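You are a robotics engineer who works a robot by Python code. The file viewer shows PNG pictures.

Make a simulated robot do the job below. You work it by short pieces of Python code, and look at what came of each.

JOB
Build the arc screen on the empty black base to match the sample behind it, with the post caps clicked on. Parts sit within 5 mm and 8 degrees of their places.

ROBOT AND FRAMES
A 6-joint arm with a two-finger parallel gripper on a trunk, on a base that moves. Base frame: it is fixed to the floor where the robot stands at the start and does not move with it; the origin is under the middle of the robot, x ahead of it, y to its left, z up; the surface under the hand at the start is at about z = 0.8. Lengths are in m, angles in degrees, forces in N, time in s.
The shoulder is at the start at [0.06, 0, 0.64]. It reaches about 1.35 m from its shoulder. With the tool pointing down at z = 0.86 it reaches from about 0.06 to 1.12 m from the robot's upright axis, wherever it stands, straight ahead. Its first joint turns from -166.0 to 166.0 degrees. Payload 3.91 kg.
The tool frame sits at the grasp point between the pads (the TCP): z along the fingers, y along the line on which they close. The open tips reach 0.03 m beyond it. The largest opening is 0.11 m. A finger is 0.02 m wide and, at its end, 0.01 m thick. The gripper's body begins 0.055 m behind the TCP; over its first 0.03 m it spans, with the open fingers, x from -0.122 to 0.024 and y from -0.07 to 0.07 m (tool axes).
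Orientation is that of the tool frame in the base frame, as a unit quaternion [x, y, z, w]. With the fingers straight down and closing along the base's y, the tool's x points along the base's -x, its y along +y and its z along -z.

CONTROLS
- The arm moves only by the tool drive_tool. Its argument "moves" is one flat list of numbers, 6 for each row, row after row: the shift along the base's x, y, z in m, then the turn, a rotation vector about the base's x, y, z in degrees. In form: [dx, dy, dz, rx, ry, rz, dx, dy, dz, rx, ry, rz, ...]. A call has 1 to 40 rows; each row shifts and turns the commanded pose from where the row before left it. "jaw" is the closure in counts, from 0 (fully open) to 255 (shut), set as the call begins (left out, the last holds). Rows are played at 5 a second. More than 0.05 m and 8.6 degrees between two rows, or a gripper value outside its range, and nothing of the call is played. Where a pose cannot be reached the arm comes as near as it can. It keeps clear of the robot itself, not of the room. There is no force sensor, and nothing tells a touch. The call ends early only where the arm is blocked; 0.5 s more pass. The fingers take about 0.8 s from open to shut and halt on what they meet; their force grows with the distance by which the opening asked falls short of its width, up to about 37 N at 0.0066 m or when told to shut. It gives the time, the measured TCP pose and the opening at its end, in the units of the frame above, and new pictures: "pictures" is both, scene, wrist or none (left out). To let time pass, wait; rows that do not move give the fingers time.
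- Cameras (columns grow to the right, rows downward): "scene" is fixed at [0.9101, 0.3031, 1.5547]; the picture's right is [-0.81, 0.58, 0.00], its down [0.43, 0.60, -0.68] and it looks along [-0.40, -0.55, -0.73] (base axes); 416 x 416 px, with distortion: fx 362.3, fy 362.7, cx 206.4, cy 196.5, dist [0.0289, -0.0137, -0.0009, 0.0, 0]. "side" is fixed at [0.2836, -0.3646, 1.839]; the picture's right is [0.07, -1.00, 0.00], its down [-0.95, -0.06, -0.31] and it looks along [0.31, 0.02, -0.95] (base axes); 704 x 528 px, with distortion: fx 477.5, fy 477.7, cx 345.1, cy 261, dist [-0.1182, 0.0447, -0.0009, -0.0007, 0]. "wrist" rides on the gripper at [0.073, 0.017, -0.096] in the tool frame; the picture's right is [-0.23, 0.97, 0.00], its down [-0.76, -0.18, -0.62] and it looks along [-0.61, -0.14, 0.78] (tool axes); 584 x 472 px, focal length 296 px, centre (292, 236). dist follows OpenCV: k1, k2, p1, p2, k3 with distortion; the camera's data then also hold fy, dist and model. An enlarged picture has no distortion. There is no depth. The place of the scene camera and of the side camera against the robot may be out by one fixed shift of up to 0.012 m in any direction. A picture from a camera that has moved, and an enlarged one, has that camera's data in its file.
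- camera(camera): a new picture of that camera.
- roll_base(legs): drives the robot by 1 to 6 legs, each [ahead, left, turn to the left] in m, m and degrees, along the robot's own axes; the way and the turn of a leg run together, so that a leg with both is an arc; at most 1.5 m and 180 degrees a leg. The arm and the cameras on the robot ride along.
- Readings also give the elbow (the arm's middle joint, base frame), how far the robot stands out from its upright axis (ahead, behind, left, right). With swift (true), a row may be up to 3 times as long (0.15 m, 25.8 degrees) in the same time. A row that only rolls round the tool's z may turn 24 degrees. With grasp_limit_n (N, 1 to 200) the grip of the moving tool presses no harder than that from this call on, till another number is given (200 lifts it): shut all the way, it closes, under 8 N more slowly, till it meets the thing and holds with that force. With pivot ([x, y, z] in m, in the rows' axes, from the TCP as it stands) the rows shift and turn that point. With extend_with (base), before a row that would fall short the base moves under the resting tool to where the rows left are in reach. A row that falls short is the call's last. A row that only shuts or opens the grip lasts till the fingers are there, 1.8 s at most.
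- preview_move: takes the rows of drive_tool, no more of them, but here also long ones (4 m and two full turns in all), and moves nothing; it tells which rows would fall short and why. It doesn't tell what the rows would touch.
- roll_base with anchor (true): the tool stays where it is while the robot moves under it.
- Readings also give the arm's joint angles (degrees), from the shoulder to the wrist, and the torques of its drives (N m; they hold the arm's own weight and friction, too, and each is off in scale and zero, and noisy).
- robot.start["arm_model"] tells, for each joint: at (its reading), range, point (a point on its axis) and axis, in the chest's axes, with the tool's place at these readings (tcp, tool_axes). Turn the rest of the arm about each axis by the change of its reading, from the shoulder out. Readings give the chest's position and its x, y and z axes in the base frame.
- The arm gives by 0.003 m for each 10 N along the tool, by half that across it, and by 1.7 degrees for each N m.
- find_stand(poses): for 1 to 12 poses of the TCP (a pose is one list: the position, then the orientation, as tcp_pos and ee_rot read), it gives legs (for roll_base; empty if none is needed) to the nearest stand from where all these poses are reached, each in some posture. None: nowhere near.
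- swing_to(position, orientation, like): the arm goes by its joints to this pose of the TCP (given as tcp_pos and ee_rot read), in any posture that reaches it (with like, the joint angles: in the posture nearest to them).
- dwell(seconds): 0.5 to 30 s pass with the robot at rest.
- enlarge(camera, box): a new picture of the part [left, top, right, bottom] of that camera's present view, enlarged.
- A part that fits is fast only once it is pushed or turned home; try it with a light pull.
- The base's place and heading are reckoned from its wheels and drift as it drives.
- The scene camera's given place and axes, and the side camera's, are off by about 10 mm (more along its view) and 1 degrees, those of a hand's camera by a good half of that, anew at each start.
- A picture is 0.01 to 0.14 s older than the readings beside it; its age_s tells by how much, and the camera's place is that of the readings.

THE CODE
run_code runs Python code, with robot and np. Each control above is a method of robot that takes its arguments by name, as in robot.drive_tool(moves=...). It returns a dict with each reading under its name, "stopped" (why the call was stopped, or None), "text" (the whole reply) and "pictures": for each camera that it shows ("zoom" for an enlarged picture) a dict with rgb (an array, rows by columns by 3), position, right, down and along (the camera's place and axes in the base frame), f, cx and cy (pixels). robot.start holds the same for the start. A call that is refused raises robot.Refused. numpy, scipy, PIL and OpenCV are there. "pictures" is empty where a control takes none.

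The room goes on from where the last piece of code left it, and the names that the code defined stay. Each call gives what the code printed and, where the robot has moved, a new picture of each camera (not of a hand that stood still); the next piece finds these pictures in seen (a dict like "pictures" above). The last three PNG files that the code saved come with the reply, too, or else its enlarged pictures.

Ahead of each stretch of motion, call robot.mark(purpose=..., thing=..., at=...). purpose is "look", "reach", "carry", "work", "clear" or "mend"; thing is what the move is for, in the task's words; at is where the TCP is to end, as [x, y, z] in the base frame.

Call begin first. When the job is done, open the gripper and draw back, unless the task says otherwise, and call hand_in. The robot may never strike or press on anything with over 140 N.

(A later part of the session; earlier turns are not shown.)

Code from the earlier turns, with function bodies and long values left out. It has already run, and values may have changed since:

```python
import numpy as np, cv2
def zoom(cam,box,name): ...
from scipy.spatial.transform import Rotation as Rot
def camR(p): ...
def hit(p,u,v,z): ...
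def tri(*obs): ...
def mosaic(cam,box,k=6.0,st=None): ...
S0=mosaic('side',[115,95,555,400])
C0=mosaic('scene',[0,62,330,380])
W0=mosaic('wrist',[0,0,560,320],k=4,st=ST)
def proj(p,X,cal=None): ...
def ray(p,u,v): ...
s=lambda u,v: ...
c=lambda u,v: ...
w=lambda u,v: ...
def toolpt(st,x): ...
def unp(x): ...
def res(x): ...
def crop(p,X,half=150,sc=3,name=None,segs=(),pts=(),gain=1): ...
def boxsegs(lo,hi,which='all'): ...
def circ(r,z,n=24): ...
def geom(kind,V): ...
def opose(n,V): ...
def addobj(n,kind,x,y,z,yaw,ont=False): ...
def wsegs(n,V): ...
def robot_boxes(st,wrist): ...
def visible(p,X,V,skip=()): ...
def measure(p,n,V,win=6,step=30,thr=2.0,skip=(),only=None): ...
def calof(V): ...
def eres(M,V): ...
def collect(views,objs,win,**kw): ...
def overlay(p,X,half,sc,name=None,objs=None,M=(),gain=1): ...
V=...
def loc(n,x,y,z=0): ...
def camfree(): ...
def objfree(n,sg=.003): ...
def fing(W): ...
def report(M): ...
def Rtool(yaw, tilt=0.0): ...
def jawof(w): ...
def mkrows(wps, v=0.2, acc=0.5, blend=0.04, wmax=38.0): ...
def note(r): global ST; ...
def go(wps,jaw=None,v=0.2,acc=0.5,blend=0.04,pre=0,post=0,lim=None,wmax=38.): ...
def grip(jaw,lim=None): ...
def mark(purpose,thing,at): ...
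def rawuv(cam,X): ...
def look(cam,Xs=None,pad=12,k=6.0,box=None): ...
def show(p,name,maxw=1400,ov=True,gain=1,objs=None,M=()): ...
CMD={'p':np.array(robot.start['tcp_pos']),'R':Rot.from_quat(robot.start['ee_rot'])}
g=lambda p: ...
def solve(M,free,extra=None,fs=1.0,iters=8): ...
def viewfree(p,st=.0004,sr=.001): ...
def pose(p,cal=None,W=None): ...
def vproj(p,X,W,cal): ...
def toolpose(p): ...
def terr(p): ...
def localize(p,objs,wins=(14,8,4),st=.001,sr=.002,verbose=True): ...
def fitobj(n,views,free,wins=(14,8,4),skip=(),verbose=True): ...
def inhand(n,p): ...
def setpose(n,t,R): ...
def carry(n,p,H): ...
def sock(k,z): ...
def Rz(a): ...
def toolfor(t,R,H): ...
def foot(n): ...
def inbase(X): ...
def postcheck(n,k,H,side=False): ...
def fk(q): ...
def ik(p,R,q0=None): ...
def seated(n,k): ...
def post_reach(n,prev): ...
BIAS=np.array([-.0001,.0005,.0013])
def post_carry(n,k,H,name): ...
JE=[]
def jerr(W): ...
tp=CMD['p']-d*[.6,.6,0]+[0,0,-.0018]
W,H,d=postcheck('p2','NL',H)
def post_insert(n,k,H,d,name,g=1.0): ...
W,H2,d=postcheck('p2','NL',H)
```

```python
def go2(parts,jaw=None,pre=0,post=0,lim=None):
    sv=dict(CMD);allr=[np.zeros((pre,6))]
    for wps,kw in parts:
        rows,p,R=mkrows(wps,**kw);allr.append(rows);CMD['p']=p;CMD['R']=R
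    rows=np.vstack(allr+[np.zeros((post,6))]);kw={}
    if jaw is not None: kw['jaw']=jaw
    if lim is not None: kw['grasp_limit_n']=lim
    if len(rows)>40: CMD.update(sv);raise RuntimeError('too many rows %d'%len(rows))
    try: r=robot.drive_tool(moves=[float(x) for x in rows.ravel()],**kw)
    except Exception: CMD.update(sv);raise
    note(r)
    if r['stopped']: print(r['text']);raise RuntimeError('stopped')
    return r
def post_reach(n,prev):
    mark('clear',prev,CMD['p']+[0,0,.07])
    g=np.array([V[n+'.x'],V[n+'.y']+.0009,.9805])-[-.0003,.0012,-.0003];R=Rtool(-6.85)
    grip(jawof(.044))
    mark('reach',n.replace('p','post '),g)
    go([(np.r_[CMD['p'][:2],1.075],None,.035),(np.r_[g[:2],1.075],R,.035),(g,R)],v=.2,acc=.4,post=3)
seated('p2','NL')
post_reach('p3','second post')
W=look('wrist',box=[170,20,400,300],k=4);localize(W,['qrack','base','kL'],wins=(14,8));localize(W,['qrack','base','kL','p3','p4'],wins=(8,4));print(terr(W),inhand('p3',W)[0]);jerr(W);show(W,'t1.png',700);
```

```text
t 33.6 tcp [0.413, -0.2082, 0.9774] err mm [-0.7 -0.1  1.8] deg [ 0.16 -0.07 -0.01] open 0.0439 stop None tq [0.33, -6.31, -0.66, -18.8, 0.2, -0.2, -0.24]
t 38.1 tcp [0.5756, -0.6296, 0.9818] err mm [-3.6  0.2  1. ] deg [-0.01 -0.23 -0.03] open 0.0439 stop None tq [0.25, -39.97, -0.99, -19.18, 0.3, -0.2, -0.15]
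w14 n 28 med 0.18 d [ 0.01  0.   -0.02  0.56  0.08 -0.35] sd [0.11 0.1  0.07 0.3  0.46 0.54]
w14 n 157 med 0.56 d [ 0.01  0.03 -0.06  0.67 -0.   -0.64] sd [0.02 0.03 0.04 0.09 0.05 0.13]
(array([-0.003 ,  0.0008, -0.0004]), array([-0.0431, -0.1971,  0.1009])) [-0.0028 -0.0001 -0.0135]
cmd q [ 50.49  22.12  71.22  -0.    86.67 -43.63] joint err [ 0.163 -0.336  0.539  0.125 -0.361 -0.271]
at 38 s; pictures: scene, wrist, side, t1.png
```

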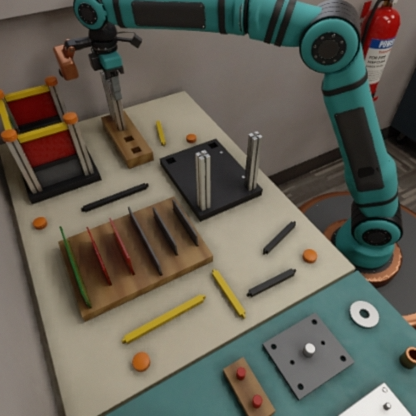

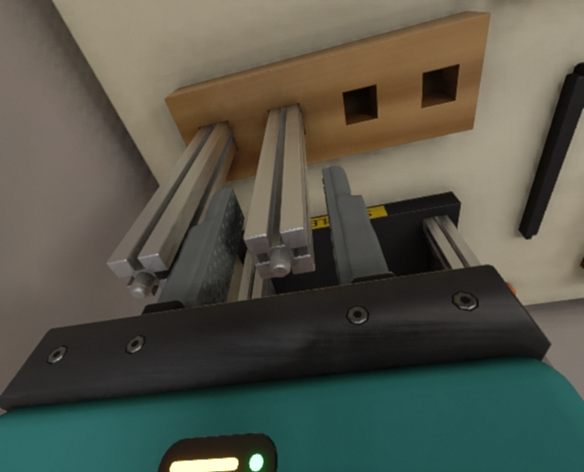

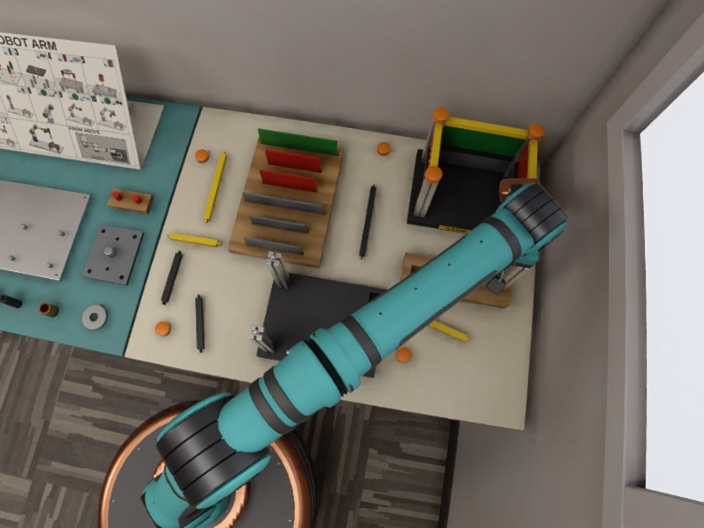

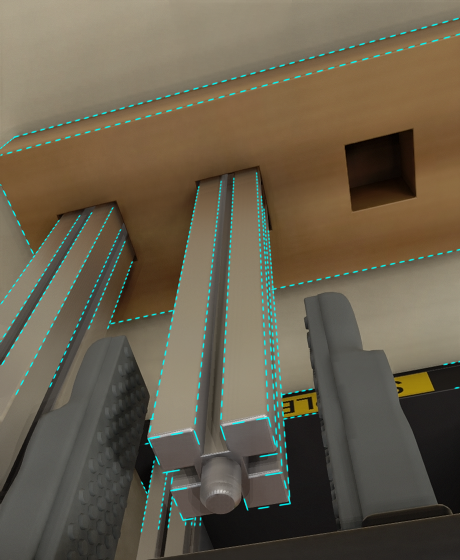

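```python
def post_carry(n,k,H,name,bias):
    grip(255)
    H=(np.array([H[0][0],-.001,H[0][2]]),Rtool(0).inv()*Rot.from_rotvec([.1,(Rtool(0)*H[1]).as_rotvec(degrees=True)[1],.25],degrees=True))
    tp,tR=toolfor(sock(k,.824+V['pL']+.0035),Rz(V['base.rz']),H);tp=tp-bias
    up=CMD['p']+[0,0,.064];u=(up-tp)*[1,1,0];u/=np.linalg.norm(u);pre=tp+u*.003+[0,0,.007]
    mark('carry',name,tp)
    go2([([(up,None,.022),(np.r_[pre[:2],up[2]-.005],tR,.025),(pre,tR)],dict(v=.2,acc=.35)),([(tp,tR)],dict(v=.012,acc=.05))],post=3)
    return postcheck(n,k,H)
W,H,d=post_carry('p3','NR',inhand('p3',W),'third post to the near right socket',np.array([-.0007,.0007,.001]));print(H[0],(Rtool(0)*H[1]).as_rotvec(degrees=True));jerr(W)
```

```text
t 38.9 tcp [0.5759, -0.6299, 0.982] err mm [-3.3 -0.1  1.2] deg [ 0.23 -0.01 -0.03] open 0.0239 stop None tq [0.16, -39.91, -0.59, -18.63, 0.02, -0.36, -0.26]
t 43.2 tcp [0.3862, -0.4066, 1.004] err mm [-2.1 -0.2  1.6] deg [-0.01  0.02 -0.04] open 0.0239 stop None tq [-0.26, -16.05, -1.09, -19.43, 0.19, -0.21, -0.2]
w15 n 20 med 0.35 d [-0.01 -0.06 -0.01  0.18  0.03 -0.27] sd [0.11 0.1  0.08 0.37 0.37 0.82]
p3 [ 0.3887 -0.4079  1.0173] [ 0.11  0.02 -6.44] w15:83/0.38 scene:63/0.16
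  sd {'x': 0.12, 'y': 0.07, 'z': 0.18, 'rx': 0.03, 'ry': 0.05, 'rz': 0.18}
foot mm [-1.6229 -0.6005  3.7607] tool err (array([-0.0022, -0.0004,  0.0015]), array([ 0.0273, -0.0102, -0.0215]))
[-0.0028 -0.0009 -0.0133] [0.1819 0.1722 0.3037]
cmd q [ 51.05  -7.15 104.72   0.03  82.27 -44.33] joint err [ 0.227 -0.111 -0.049  0.026  0.175 -0.209]
at 43 s; pictures: scene, wrist, side, t1.png
```

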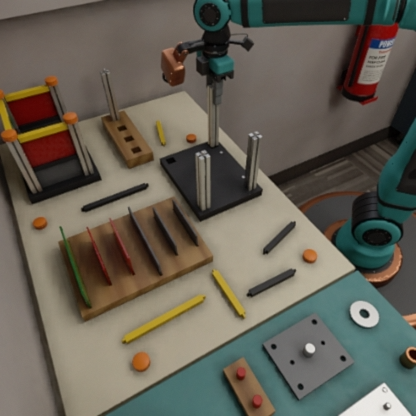

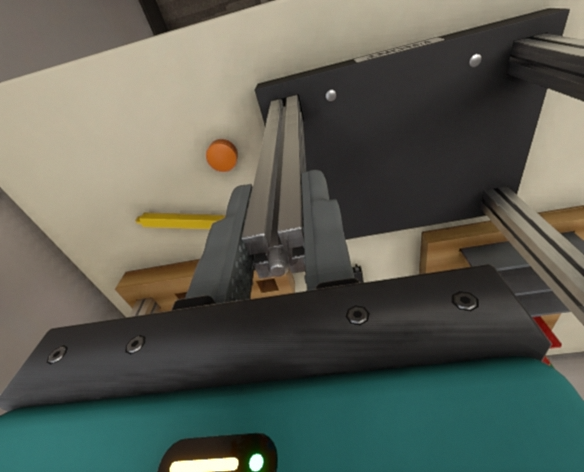

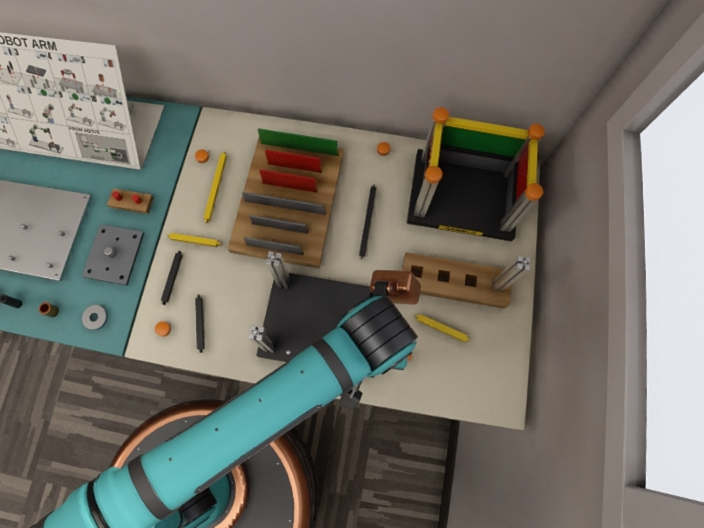

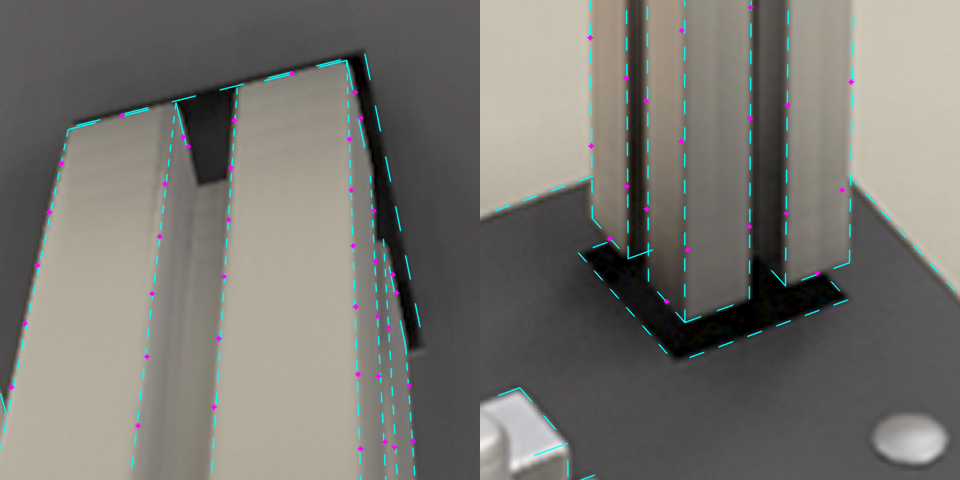

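```python
tp=CMD['p']-d*[.35,.0,0]+[0,0,-.0018]
mark('carry','third post to the near right socket',tp)
go([(tp,None)],v=.03,acc=.05,post=3)
W,H,d=postcheck('p3','NR',H);jerr(W)
```

```text
t 44.3 tcp [0.3854, -0.4074, 1.0016] err mm [-3.5 -1.   1. ] deg [-0.01  0.02 -0.04] open 0.0239 stop None tq [0.32, -16.15, -0.96, -20.33, 0.2, -0.21, -0.1]
w16 n 19 med 0.27 d [ 0.02 -0.06 -0.03  0.63  0.65 -0.51] sd [0.11 0.1  0.08 0.29 0.36 0.55]
p3 [ 0.3882 -0.408   1.0145] [ 0.1   0.01 -6.45] w16:80/0.43 scene:66/0.11
  sd {'x': 0.12, 'y': 0.07, 'z': 0.17, 'rx': 0.03, 'ry': 0.05, 'rz': 0.18}
foot mm [-2.0656 -0.725   1.0395] tool err (array([-0.0035, -0.0003,  0.0008]), array([-0.0075, -0.0611, -0.0404]))
cmd q [ 51.    -7.11 104.86   0.03  82.08 -44.28] joint err [ 0.341 -0.205  0.109  0.044  0.052 -0.306]
at 44 s; pictures: scene, wrist, side, t1.png
```

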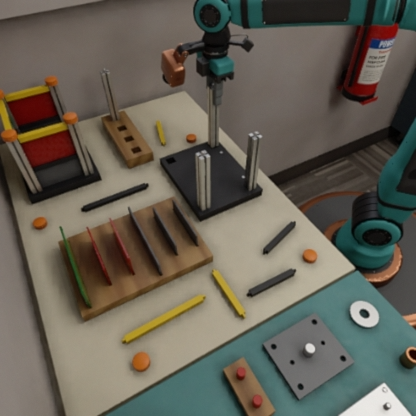

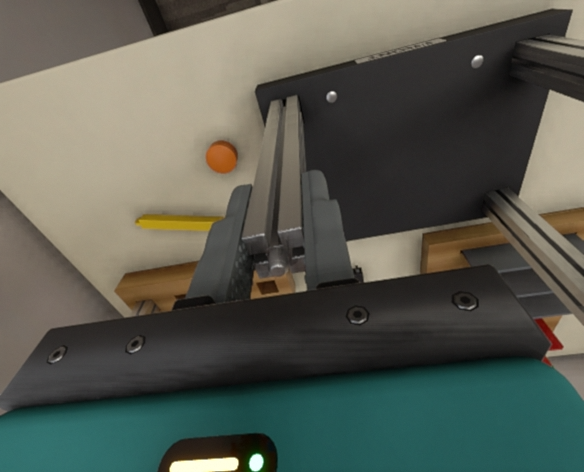

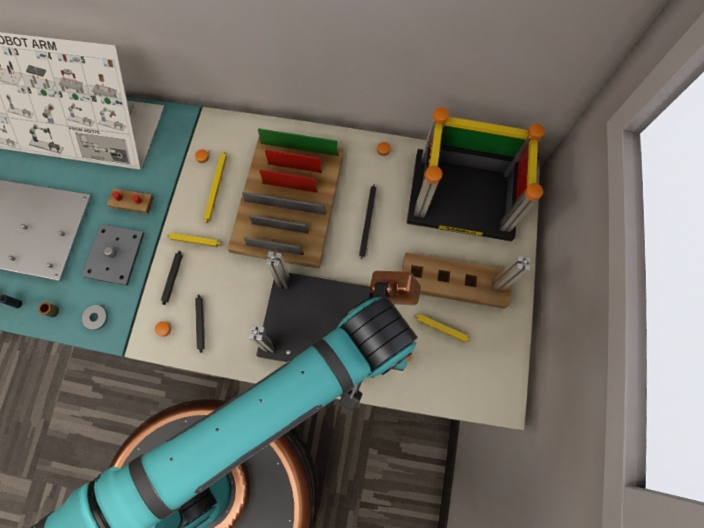

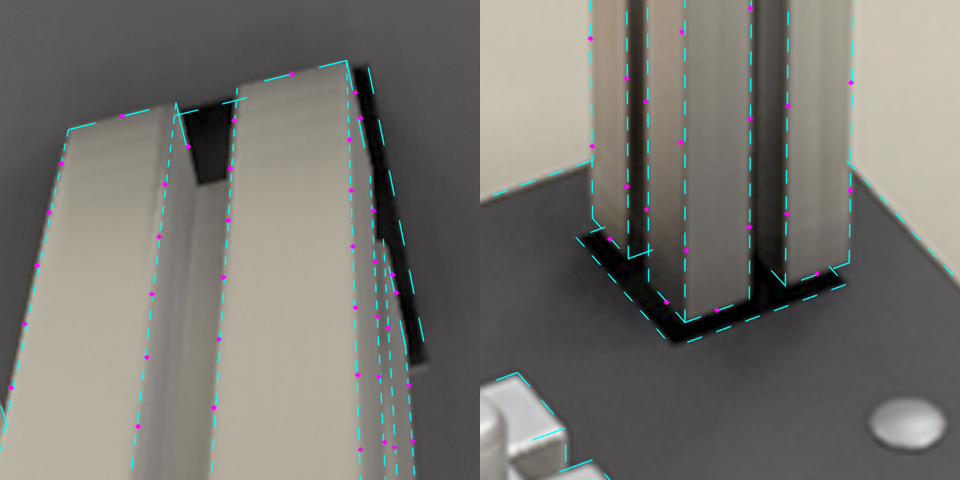

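```python
ok=post_insert('p3','NR',H,d,'third post into the near right socket')
W,H2,d=postcheck('p3','NR',H);jerr(W)
```

```text
t 45.7 tcp [0.3878, -0.4065, 0.9961] err mm [-3.2 -0.9  2.5] deg [-0.21  0.38 -0.04] open 0.0239 stop None tq [-0.42, -15.56, -0.02, -19.74, 0.66, -0.29, -0.2]
t 46.9 tcp [0.3889, -0.4074, 0.9808] err mm [-2.1 -1.8  3.7] deg [ 0.12  0.24 -0.04] open 0.0239 stop None tq [-0.43, -16.46, -0.66, -19.09, 0.38, -0.6, -0.28]
w17 n 19 med 0.38 d [-0.02 -0.07 -0.04 -0.33 -0.7   0.39] sd [0.11 0.1  0.08 0.25 0.36 0.54]
p3 [ 0.3914 -0.4077  0.9937] [ 0.16  0.35 -6.47] w17:66/0.41 scene:59/0.14
  sd {'x': 0.11, 'y': 0.07, 'z': 0.17, 'rx': 0.04, 'ry': 0.07, 'rz': 0.19}
foot mm [ -0.0108  -0.1337 -19.8319] tool err (array([-0.0021, -0.0008,  0.003 ]), array([0.1261, 0.2607, 0.0369]))
cmd q [ 50.78  -6.87 107.1    0.03  79.6  -44.06] joint err [ 0.19  -0.005 -0.307 -0.124  0.574 -0.205]
at 47 s; pictures: scene, wrist, side, t1.png
```

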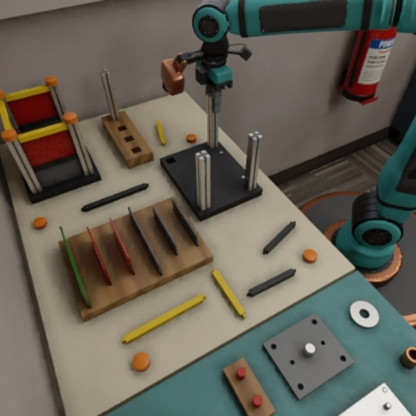

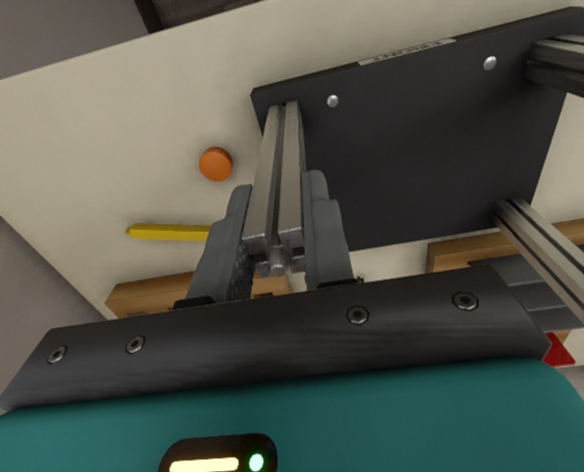

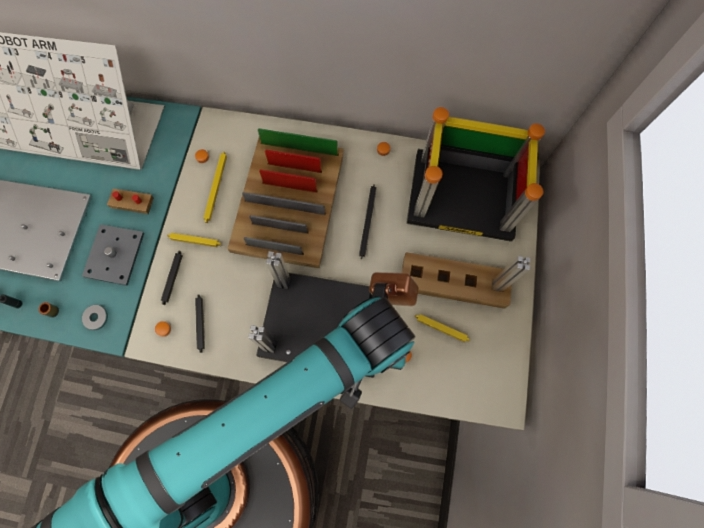

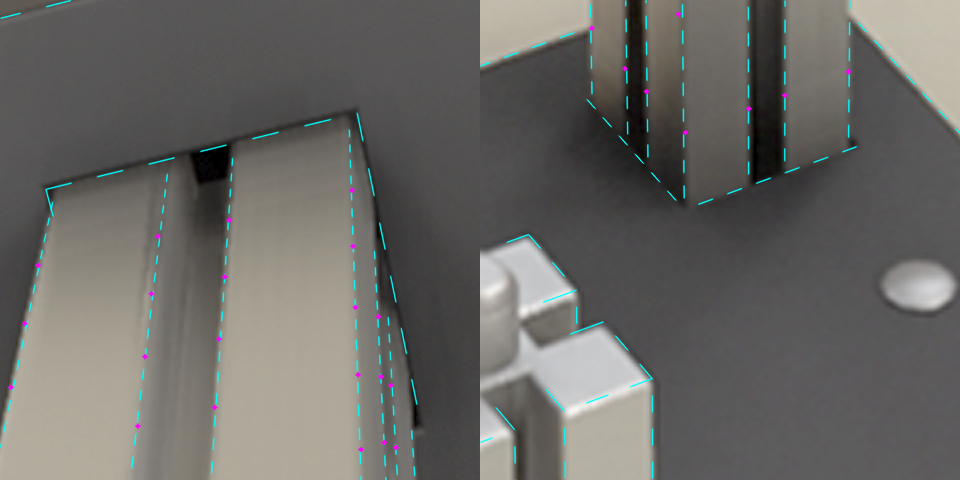

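```python
def post_reach(n,prev,bias):
    mark('clear',prev,CMD['p']+[0,0,.07])
    g=np.array([V[n+'.x'],V[n+'.y']+.0009,.9805])-bias;R=Rtool(-6.85)
    grip(jawof(.044))
    mark('reach',n.replace('p','post '),g)
    return go([(np.r_[CMD['p'][:2],1.075],None,.035),(np.r_[g[:2],1.075],R,.035),(g,R)],v=.2,acc=.4,post=1)
seated('p3','NR')
r=post_reach('p4','third post',np.array([-.0025,.0003,0]));print(r['stands out'])
W=look('wrist',box=[170,20,400,300],k=4);localize(W,['qrack','base','kL'],wins=(14,8));localize(W,['qrack','base','kL','p4'],wins=(8,4));print(terr(W),inhand('p4',W)[0]);jerr(W);show(W,'t1.png',700);
```

```text
t 47.5 tcp [0.3891, -0.4073, 0.9804] err mm [-1.9 -1.7  3.3] deg [-0.12  0.03 -0.04] open 0.0439 stop None tq [0.95, -15.73, -0.95, -18.41, 0.2, -0.39, -0.23]
t 51.5 tcp [0.5713, -0.6888, 0.9812] err mm [-3.3 -0.3  0.7] deg [-0.12 -0.11  0.08] open 0.0439 stop None tq [-0.09, -42.68, -0.76, -18.79, 0.29, 0.01, -0.13]
[0.696, 0.305, 0.305, 0.771]
w18 n 28 med 0.26 d [ 0.05  0.01 -0.    0.26  1.43 -0.35] sd [0.11 0.1  0.09 0.31 0.34 0.55]
w18 n 114 med 0.55 d [ 0.09  0.12 -0.12  0.58  1.16 -0.76] sd [0.03 0.04 0.06 0.12 0.06 0.18]
(array([-0.0029,  0.0006, -0.0004]), array([-0.1086,  0.1214,  0.089 ])) [-0.0005 -0.0011 -0.0138]
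cmd q [ 53.22  27.03  63.76  -0.    89.22 -46.36] joint err [ 0.095 -0.268  0.464 -0.162 -0.211 -0.181]
at 52 s; pictures: scene, wrist, side, t1.png
```

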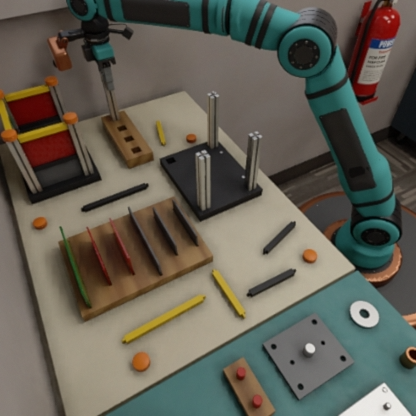

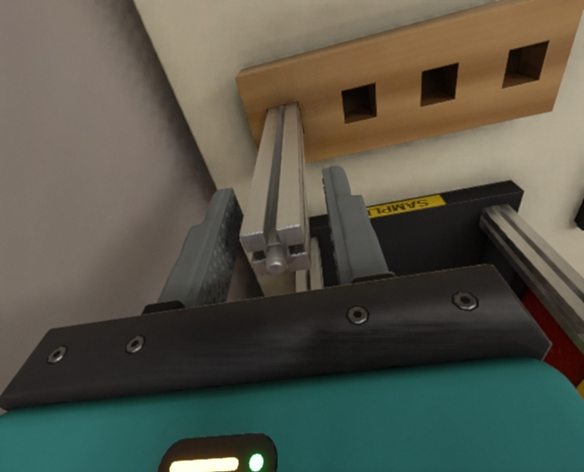

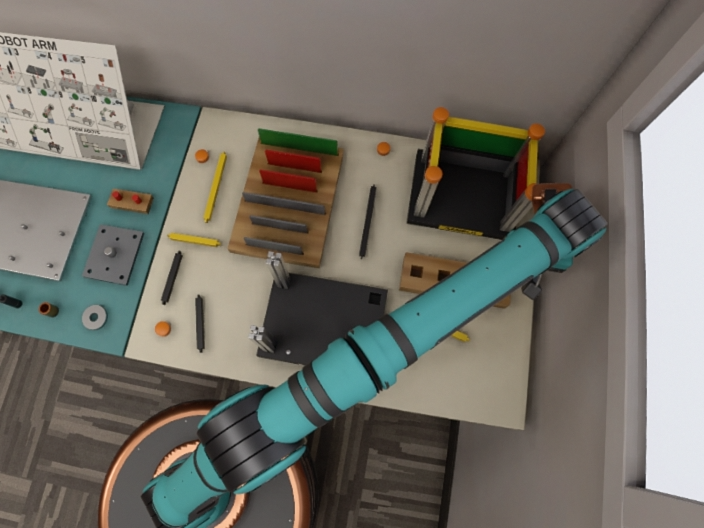

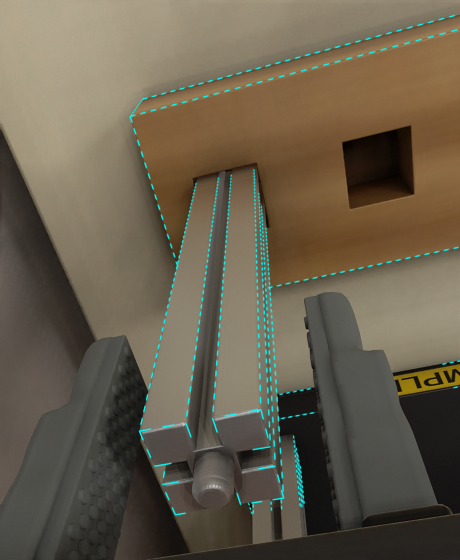

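```python
def post_carry(n,k,H,name,bias):
    grip(255)
    H=(np.array([H[0][0],-.001,H[0][2]]),Rtool(0).inv()*Rot.from_rotvec([.1,(Rtool(0)*H[1]).as_rotvec(degrees=True)[1],.25],degrees=True))
    tp,tR=toolfor(sock(k,.824+V['pL']+.003),Rz(V['base.rz']),H);tp=tp-bias
    up=CMD['p']+[0,0,.064];pre=tp+[0,0,.006]
    mark('carry',name,tp)
    go2([([(up,None,.022),(np.r_[pre[:2],up[2]-.005],tR,.025),(pre,tR)],dict(v=.2,acc=.35)),([(tp,tR)],dict(v=.012,acc=.05))],post=3)
    return postcheck(n,k,H)
W,H,d=post_carry('p4','FR',inhand('p4',W),'fourth post to the far right socket',np.array([-.0023,.0002,.001]));print(H[0],(Rtool(0)*H[1]).as_rotvec(degrees=True));jerr(W)
```

```text
t 52.1 tcp [0.5715, -0.6899, 0.9817] err mm [-3.1 -1.4  1.2] deg [0.   0.   0.08] open 0.0236 stop None tq [0.85, -43.08, -0.68, -18.82, 0.03, -0.2, -0.2]
t 56.0 tcp [0.528, -0.4236, 1.0039] err mm [-3.  -1.7  2.2] deg [ 0.08 -0.17 -0.04] open 0.0236 stop None tq [-0.85, -26.0, -0.89, -19.57, 0.2, -0.15, -0.16]
w19 n 27 med 0.16 d [0.03 0.02 0.04 0.4  0.56 0.24] sd [0.09 0.1  0.05 0.37 0.33 0.61]
p4 [ 0.5287 -0.4226  1.0166] [ 0.15  0.04 -6.51] w19:87/0.40 scene:65/0.25
  sd {'x': 0.1, 'y': 0.07, 'z': 0.16, 'rx': 0.03, 'ry': 0.05, 'rz': 0.17}
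foot mm [-0.5335  0.6073  3.0662] tool err (array([-0.0026,  0.0002,  0.0018]), array([ 0.0286, -0.0872, -0.0076]))
[-0.0004 -0.001  -0.0131] [ 0.2164 -0.0428  0.2252]
cmd q [ 41.76   3.54  93.57  -0.18  82.97 -35.01] joint err [ 0.167 -0.225  0.075  0.08   0.104 -0.169]
at 56 s; pictures: scene, wrist, side, t1.png
```

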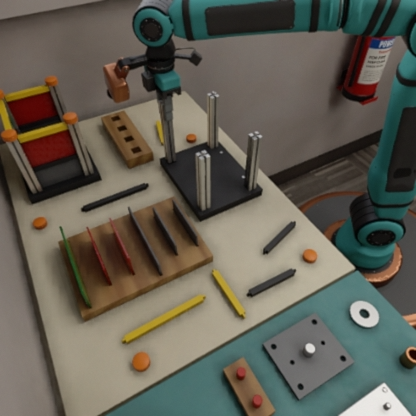

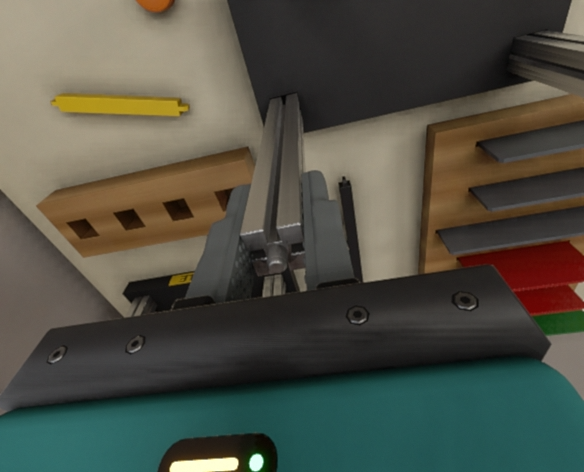

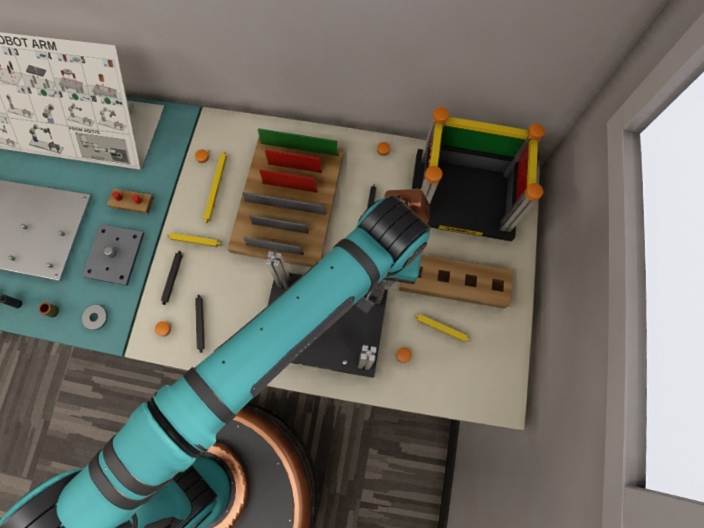

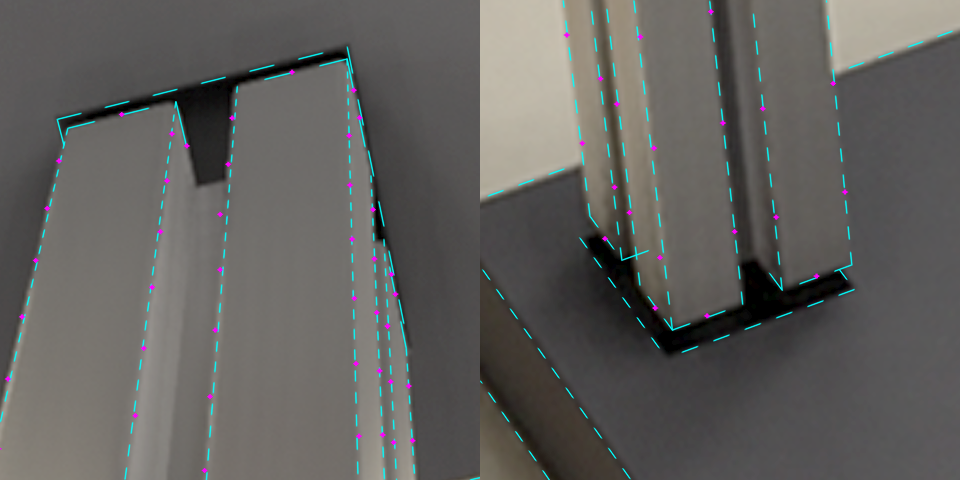

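```python
ok=post_insert('p4','FR',H,d,'fourth post into the far right socket')
W,H2,d=postcheck('p4','FR',H);jerr(W)
```

```text
t 57.5 tcp [0.5296, -0.4225, 0.9954] err mm [-2.  -0.   2.8] deg [ 0.09 -0.06  0.07] open 0.0236 stop None tq [0.85, -25.39, -0.99, -19.0, 0.03, -0.12, -0.16]
t 59.0 tcp [0.53, -0.4223, 0.9814] err mm [-1.6  0.2  5.3] deg [ 0.09 -0.06  0.07] open 0.0236 stop None tq [0.25, -21.88, -1.28, -16.2, 0.26, -1.06, -0.17]
w20 n 26 med 0.19 d [ 0.04  0.01  0.    0.88  0.52 -0.47] sd [0.1  0.1  0.06 0.35 0.29 0.61]
p4 [ 0.5301 -0.4231  0.9931] [ 0.07  0.27 -6.63] w20:70/0.43 scene:53/0.25
  sd {'x': 0.12, 'y': 0.08, 'z': 0.19, 'rx': 0.04, 'ry': 0.08, 'rz': 0.19}
foot mm [  0.0494  -0.0804 -20.3647] tool err (array([-0.0016,  0.0002,  0.0036]), array([-0.0091,  0.0644, -0.0328]))
cmd q [ 41.77   3.77  95.98  -0.18  80.33 -35.01] joint err [ 0.065 -0.146 -0.213 -0.05   0.4   -0.025]
at 59 s; pictures: scene, wrist, side, t1.png
```

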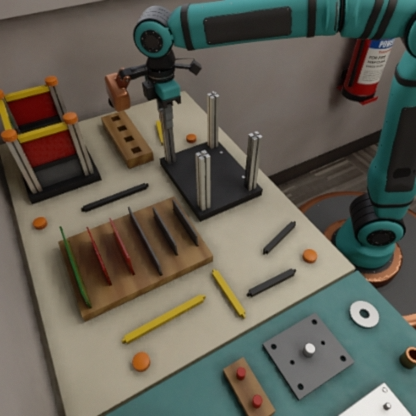

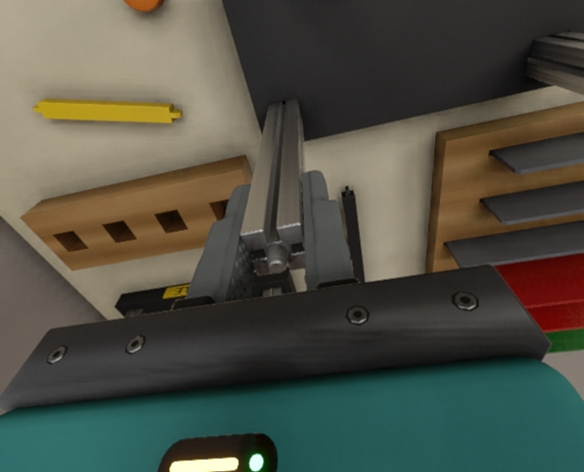

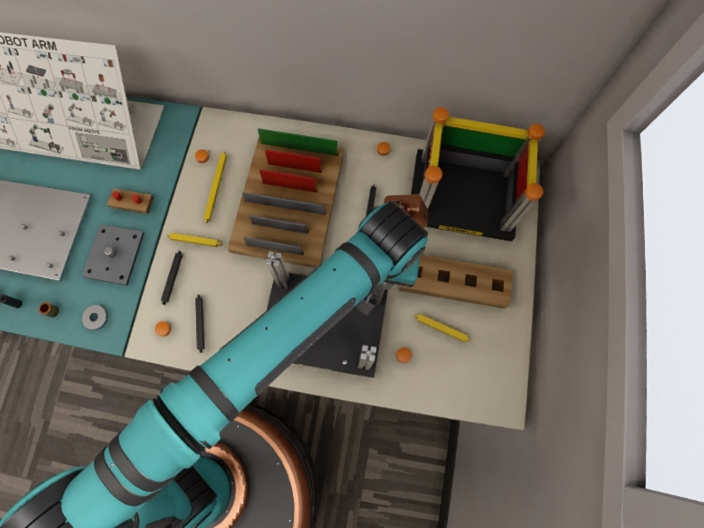

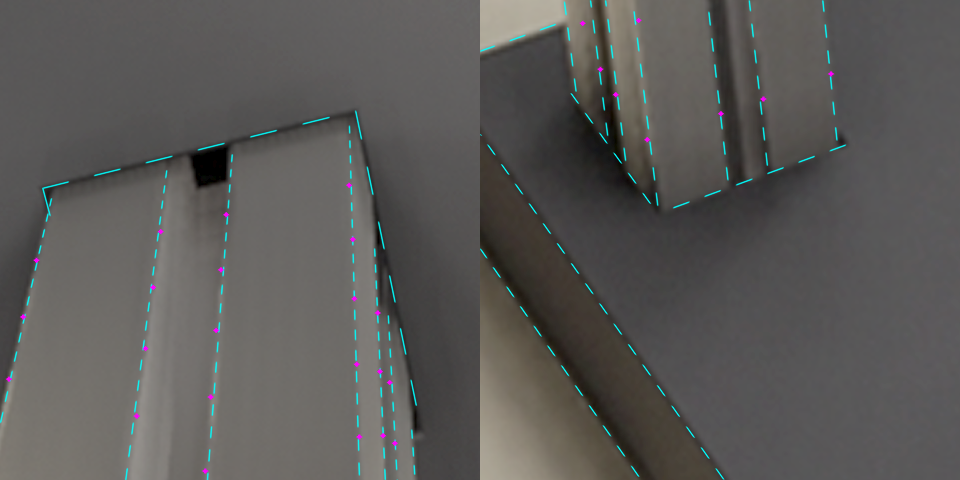

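```python
seated('p4','FR')
t_,R_=toolpose(W)
Ch=look('scene',[t_+R_.apply(x) for x in([-.13,0,-.05],[.11,0,-.15],[0,0,.03],[-.13,0,-.16],[0,.07,-.05])],pad=6)
def gridsegs(t,R,y=0):
    sg=[]
    for x in np.arange(-.14,.121,.02): sg.append((t+R.apply([x,y,-.04]),t+R.apply([x,y,-.16]),(0,255,255) if abs(x)>1e-6 else (255,0,0)))
    for z in np.arange(-.16,-.039,.02): sg.append((t+R.apply([-.14,y,z]),t+R.apply([.12,y,z]),(0,255,255) if abs(z+.1)>1e-6 else (255,0,0)))
    return sg
crop(Ch,t_+R_.apply([-.01,0,-.07]),(300,240),2.3,'t1.png',segs=gridsegs(t_,R_),gain=1.4)
t0,R0=toolpose(W0)
crop(C0,t0+R0.apply([-.01,0,-.06]),(480,380),1.45,'t2.png',segs=gridsegs(t0,R0),gain=1.4)
for p in((991,401),(1078,357)): print(R0.inv().apply(hit(*c(*p),t0[2]+.055)-t0))
```

```text
[-0.0204  0.0539 -0.0551]
[ 0.0233  0.0541 -0.055 ]
at 59 s; pictures: t1.png, t2.png
```

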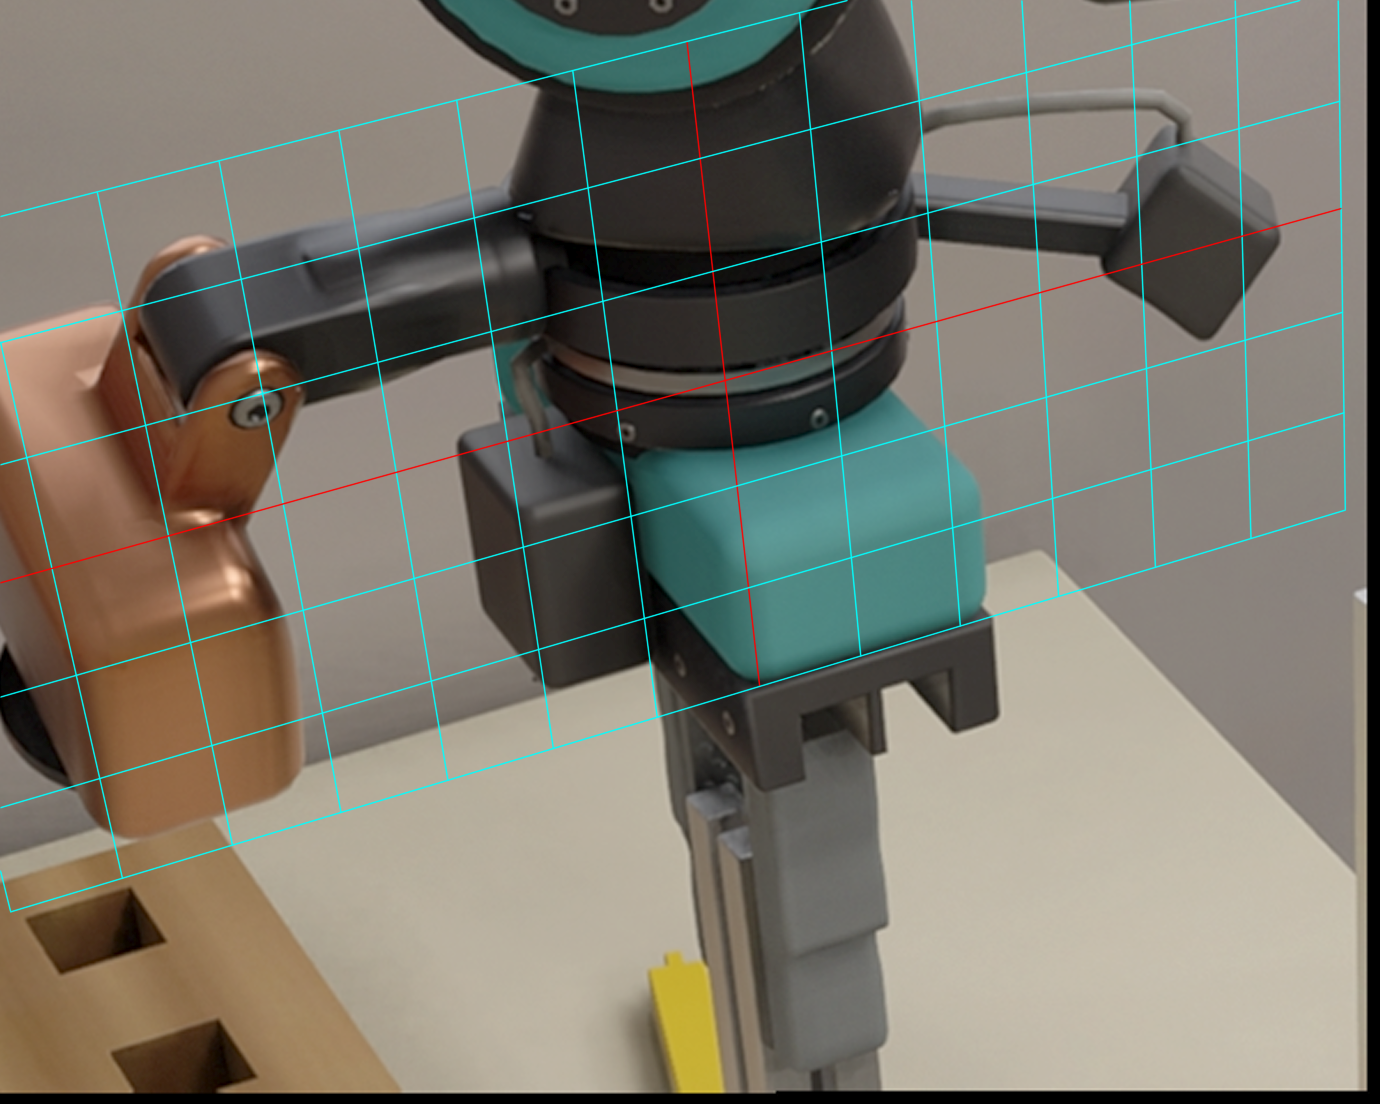

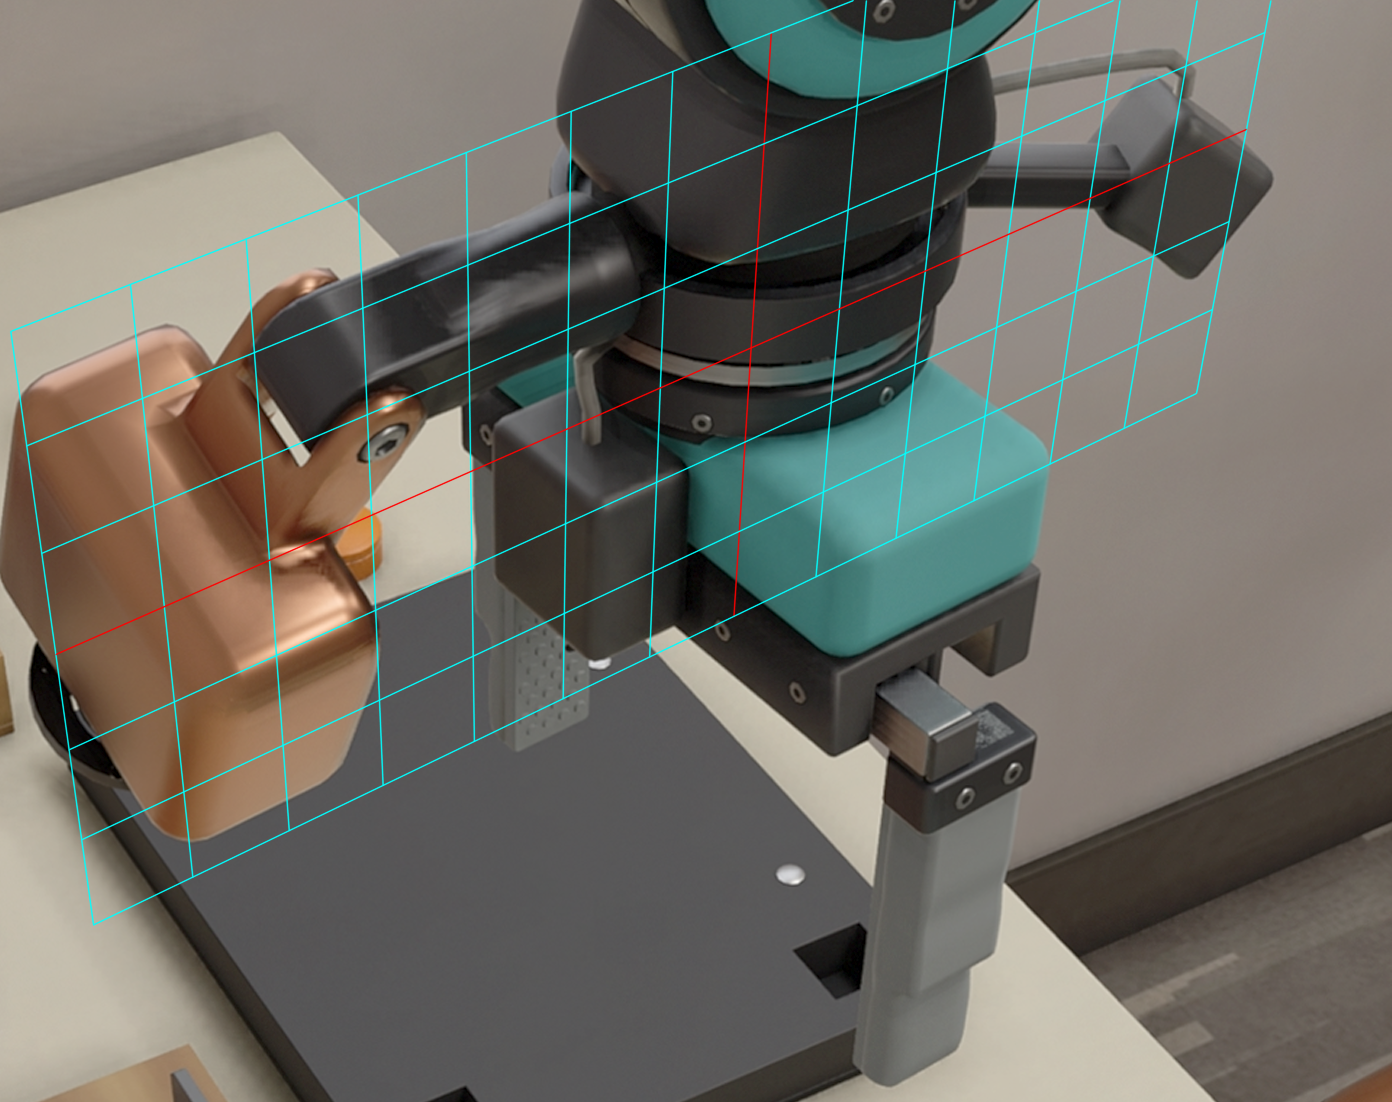

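```python
ua=proj(Ch,t_+R_.apply([-.01,0,-.07]));ub=proj(C0,t0+R0.apply([-.01,0,-.06]))
def trit(a,b):
    A=np.zeros((3,3));B=np.zeros(3);rs=[]
    for p,(t,R),uv in((Ch,(t_,R_),ua+np.array(a)/2.3-[300,240]),(C0,(t0,R0),ub+np.array(b)/1.45-[480,380])):
        o,d=ray(p,*uv);o=R.inv().apply(o-t);d=R.inv().apply(d);Mx=np.eye(3)-np.outer(d,d);A+=Mx;B+=Mx@o;rs.append((Mx,o))
    X=np.linalg.solve(A,B);return X,[round(float(np.linalg.norm(Mx@(X-o))),4) for Mx,o in rs]
for n,a,b in(('cu outer bottom',(122,832),(185,838)),('cu inner bottom',(298,782),(335,778)),('cu inner top',(262,590),(365,615)),('cu bolt',(255,408),(383,443)),('cam bottom',(1205,338),(1192,277)),('cam outer',(1279,236),(1272,180)),('cam inner',(1103,262),(1103,215)),('box',(550,686),(600,655)),('rail',(762,790),(835,756)),('rail2',(998,718),(1026,660))): print(n,*trit(a,b))
```

```text
cu outer bottom [-0.1177 -0.0048 -0.045 ] [0.0006, 0.0006]
cu inner bottom [-0.0865 -0.0038 -0.0443] [0.0017, 0.0017]
cu inner top [-0.09    0.0129 -0.093 ] [0.0006, 0.0006]
cu bolt [-0.0852  0.0127 -0.1246] [0.0004, 0.0004]
cam bottom [ 0.0771  0.0297 -0.1004] [0.0004, 0.0004]
cam outer [ 0.0906  0.0322 -0.1165] [0.0005, 0.0005]
cam inner [ 0.0635  0.0188 -0.1128] [0.0005, 0.0005]
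box [-0.0438  0.0156 -0.0626] [0.0001, 0.0001]
rail [-0.0224  0.0548 -0.0567] [0.0004, 0.0004]
rail2 [ 0.0221  0.0545 -0.0561] [0.0006, 0.0006]
at 59 s; pictures: none, as the robot has not moved
```

```python
from matplotlib.path import Path as MP
polyA=ua+np.array([(-60,380),(0,332),(105,305),(190,237),(300,380),(255,520),(290,620),(303,760),(290,790),(135,837),(100,825),(75,790),(20,755),(0,700),(-60,560)])/2.3-[300,240]
polyB=ub+np.array([(0,575),(20,395),(40,372),(165,324),(310,268),(425,410),(350,560),(378,620),(372,680),(340,775),(200,840),(165,835),(120,790),(70,770),(32,710),(35,640)])/1.45-[480,380]
polyS=np.array([(140,80),(170,73),(238,56),(255,60),(290,85),(317,125),(313,160),(300,170),(225,193),(208,189),(165,152),(140,120)])*2+.5
g=np.stack(np.meshgrid(np.arange(-.15,-.05,.001),np.arange(0,.06,.002),np.arange(-.14,-.02,.001),indexing='ij'),-1);G=g.reshape(-1,3);ok=np.ones(len(G),bool)
def inpoly(poly,U):
    m=np.zeros((4000,4000),np.uint8);cv2.fillPoly(m,[np.round(poly+500).astype(np.int32)],1);U=np.clip(np.round(U+500).astype(int),0,3999);return m[U[:,1],U[:,0]]>0
for p,(t,R),poly in((Ch,(t_,R_),polyA),(C0,(t0,R0),polyB),(S0,(t0,R0),polyS)):
    for sy in(1,-1): ok&=inpoly(poly,proj(p,t+R.apply(G*[1,sy,1])))
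K=G[ok];print(K.min(0),K.max(0))
for x in np.arange(-.135,-.07,.005):
    k=K[abs(K[:,0]-x)<.0006]
    if len(k): print(round(x,3),'lowest z',k[:,2].max().round(3),'half width',k[:,1].max(), 'lowest at y>.02',k[k[:,1]>.02][:,2].max().round(3) if (k[:,1]>.02).any() else None)
```

```text
Traceback (most recent call last):
  File "code44", line 2, in <module>
    from matplotlib.path import Path as MP
ModuleNotFoundError: No module named 'matplotlib'
at 59 s; pictures: none, as the robot has not moved
```

```python
polyA=ua+np.array([(-60,380),(0,332),(105,305),(190,237),(300,380),(255,520),(290,620),(303,760),(290,790),(135,837),(100,825),(75,790),(20,755),(0,700),(-60,560)])/2.3-[300,240]
polyB=ub+np.array([(0,575),(20,395),(40,372),(165,324),(310,268),(425,410),(350,560),(378,620),(372,680),(340,775),(200,840),(165,835),(120,790),(70,770),(32,710),(35,640)])/1.45-[480,380]
polyS=np.array([(140,80),(170,73),(238,56),(255,60),(290,85),(317,125),(313,160),(300,170),(225,193),(208,189),(165,152),(140,120)])*2+.5
g=np.stack(np.meshgrid(np.arange(-.15,-.05,.001),np.arange(0,.06,.002),np.arange(-.14,-.02,.001),indexing='ij'),-1);G_=g.reshape(-1,3);ok=np.ones(len(G_),bool)
def inpoly(poly,U):
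    m=np.zeros((4000,4000),np.uint8);cv2.fillPoly(m,[np.round(poly+500).astype(np.int32)],1);U=np.clip(np.round(U+500).astype(int),0,3999);return m[U[:,1],U[:,0]]>0
for p,(t,R),poly in((Ch,(t_,R_),polyA),(C0,(t0,R0),polyB),(S0,(t0,R0),polyS)):
    for sy in(1,-1): ok&=inpoly(poly,proj(p,t+R.apply(G_*[1,sy,1])))
K=G_[ok];print(K.min(0),K.max(0))
for x in np.arange(-.135,-.06,.005):
    k=K[abs(K[:,0]-x)<.0006]
    if len(k): print(round(x,3),'lowest z',k[:,2].max().round(3),'half width',k[:,1].max(), 'lowest at y>.02',k[k[:,1]>.02][:,2].max().round(3) if (k[:,1]>.02).any() else None)
```

```text
[-0.134  0.    -0.138] [-0.074  0.028 -0.047]
-0.13 lowest z -0.066 half width 0.028 lowest at y>.02 -0.075
-0.125 lowest z -0.06 half width 0.028 lowest at y>.02 -0.071
-0.12 lowest z -0.05 half width 0.028 lowest at y>.02 -0.071
-0.115 lowest z -0.048 half width 0.028 lowest at y>.02 -0.071
-0.11 lowest z -0.048 half width 0.026000000000000002 lowest at y>.02 -0.071
-0.105 lowest z -0.048 half width 0.024 lowest at y>.02 -0.07
-0.1 lowest z -0.048 half width 0.02 lowest at y>.02 None
-0.095 lowest z -0.047 half width 0.016 lowest at y>.02 None
-0.09 lowest z -0.048 half width 0.012 lowest at y>.02 None
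-0.085 lowest z -0.058 half width 0.008 lowest at y>.02 None
-0.08 lowest z -0.108 half width 0.004 lowest at y>.02 None
-0.075 lowest z -0.117 half width 0.0 lowest at y>.02 None
at 59 s; pictures: none, as the robot has not moved
```

```python
g=np.stack(np.meshgrid(np.arange(-.15,-.05,.001),np.arange(-.08,.08,.002),np.arange(-.15,-.02,.001),indexing='ij'),-1);G_=g.reshape(-1,3);ok=np.ones(len(G_),bool)
for p,(t,R),poly in((Ch,(t_,R_),polyA),(C0,(t0,R0),polyB),(S0,(t0,R0),polyS)): ok&=inpoly(poly,proj(p,t+R.apply(G_)))
K=G_[ok];print(K.min(0),K.max(0))
for y in np.arange(-.06,.061,.01):
    k=K[abs(K[:,1]-y)<.0006]
    if len(k): print(round(y,3),'x',k[:,0].min().round(3),k[:,0].max().round(3),'z',k[:,2].min().round(3),k[:,2].max().round(3), 'lowest by x',[ (k[abs(k[:,0]-x)<.0006][:,2].max().round(3).item() if (abs(k[:,0]-x)<.0006).any() else None) for x in(-.12,-.11,-.1,-.09,-.08,-.07)])
crop(S0,(330,380),(330,330),1.6,'t1.png',gain=1.3);
```

```text
[-0.135 -0.072 -0.145] [-0.062  0.028 -0.025]
-0.06 x -0.12 -0.064 z -0.105 -0.056 lowest by x [-0.067, -0.057, -0.057, -0.067, -0.079, -0.092]
-0.05 x -0.124 -0.062 z -0.113 -0.03 lowest by x [-0.037, -0.036, -0.047, -0.06, -0.073, -0.087]
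-0.04 x -0.129 -0.063 z -0.12 -0.027 lowest by x [-0.038, -0.028, -0.041, -0.055, -0.068, -0.084]
-0.03 x -0.132 -0.065 z -0.128 -0.027 lowest by x [-0.042, -0.028, -0.036, -0.049, -0.062, -0.094]
-0.02 x -0.133 -0.068 z -0.135 -0.034 lowest by x [-0.045, -0.034, -0.034, -0.043, -0.056, -0.105]
-0.01 x -0.134 -0.071 z -0.143 -0.041 lowest by x [-0.047, -0.041, -0.041, -0.041, -0.07, None]
0.0 x -0.134 -0.074 z -0.138 -0.047 lowest by x [-0.05, -0.048, -0.048, -0.048, -0.108, None]
0.01 x -0.135 -0.086 z -0.118 -0.058 lowest by x [-0.059, -0.058, -0.058, -0.07, None, None]
0.02 x -0.133 -0.099 z -0.099 -0.068 lowest by x [-0.069, -0.069, -0.071, None, None, None]
at 59 s; pictures: t1.png
```

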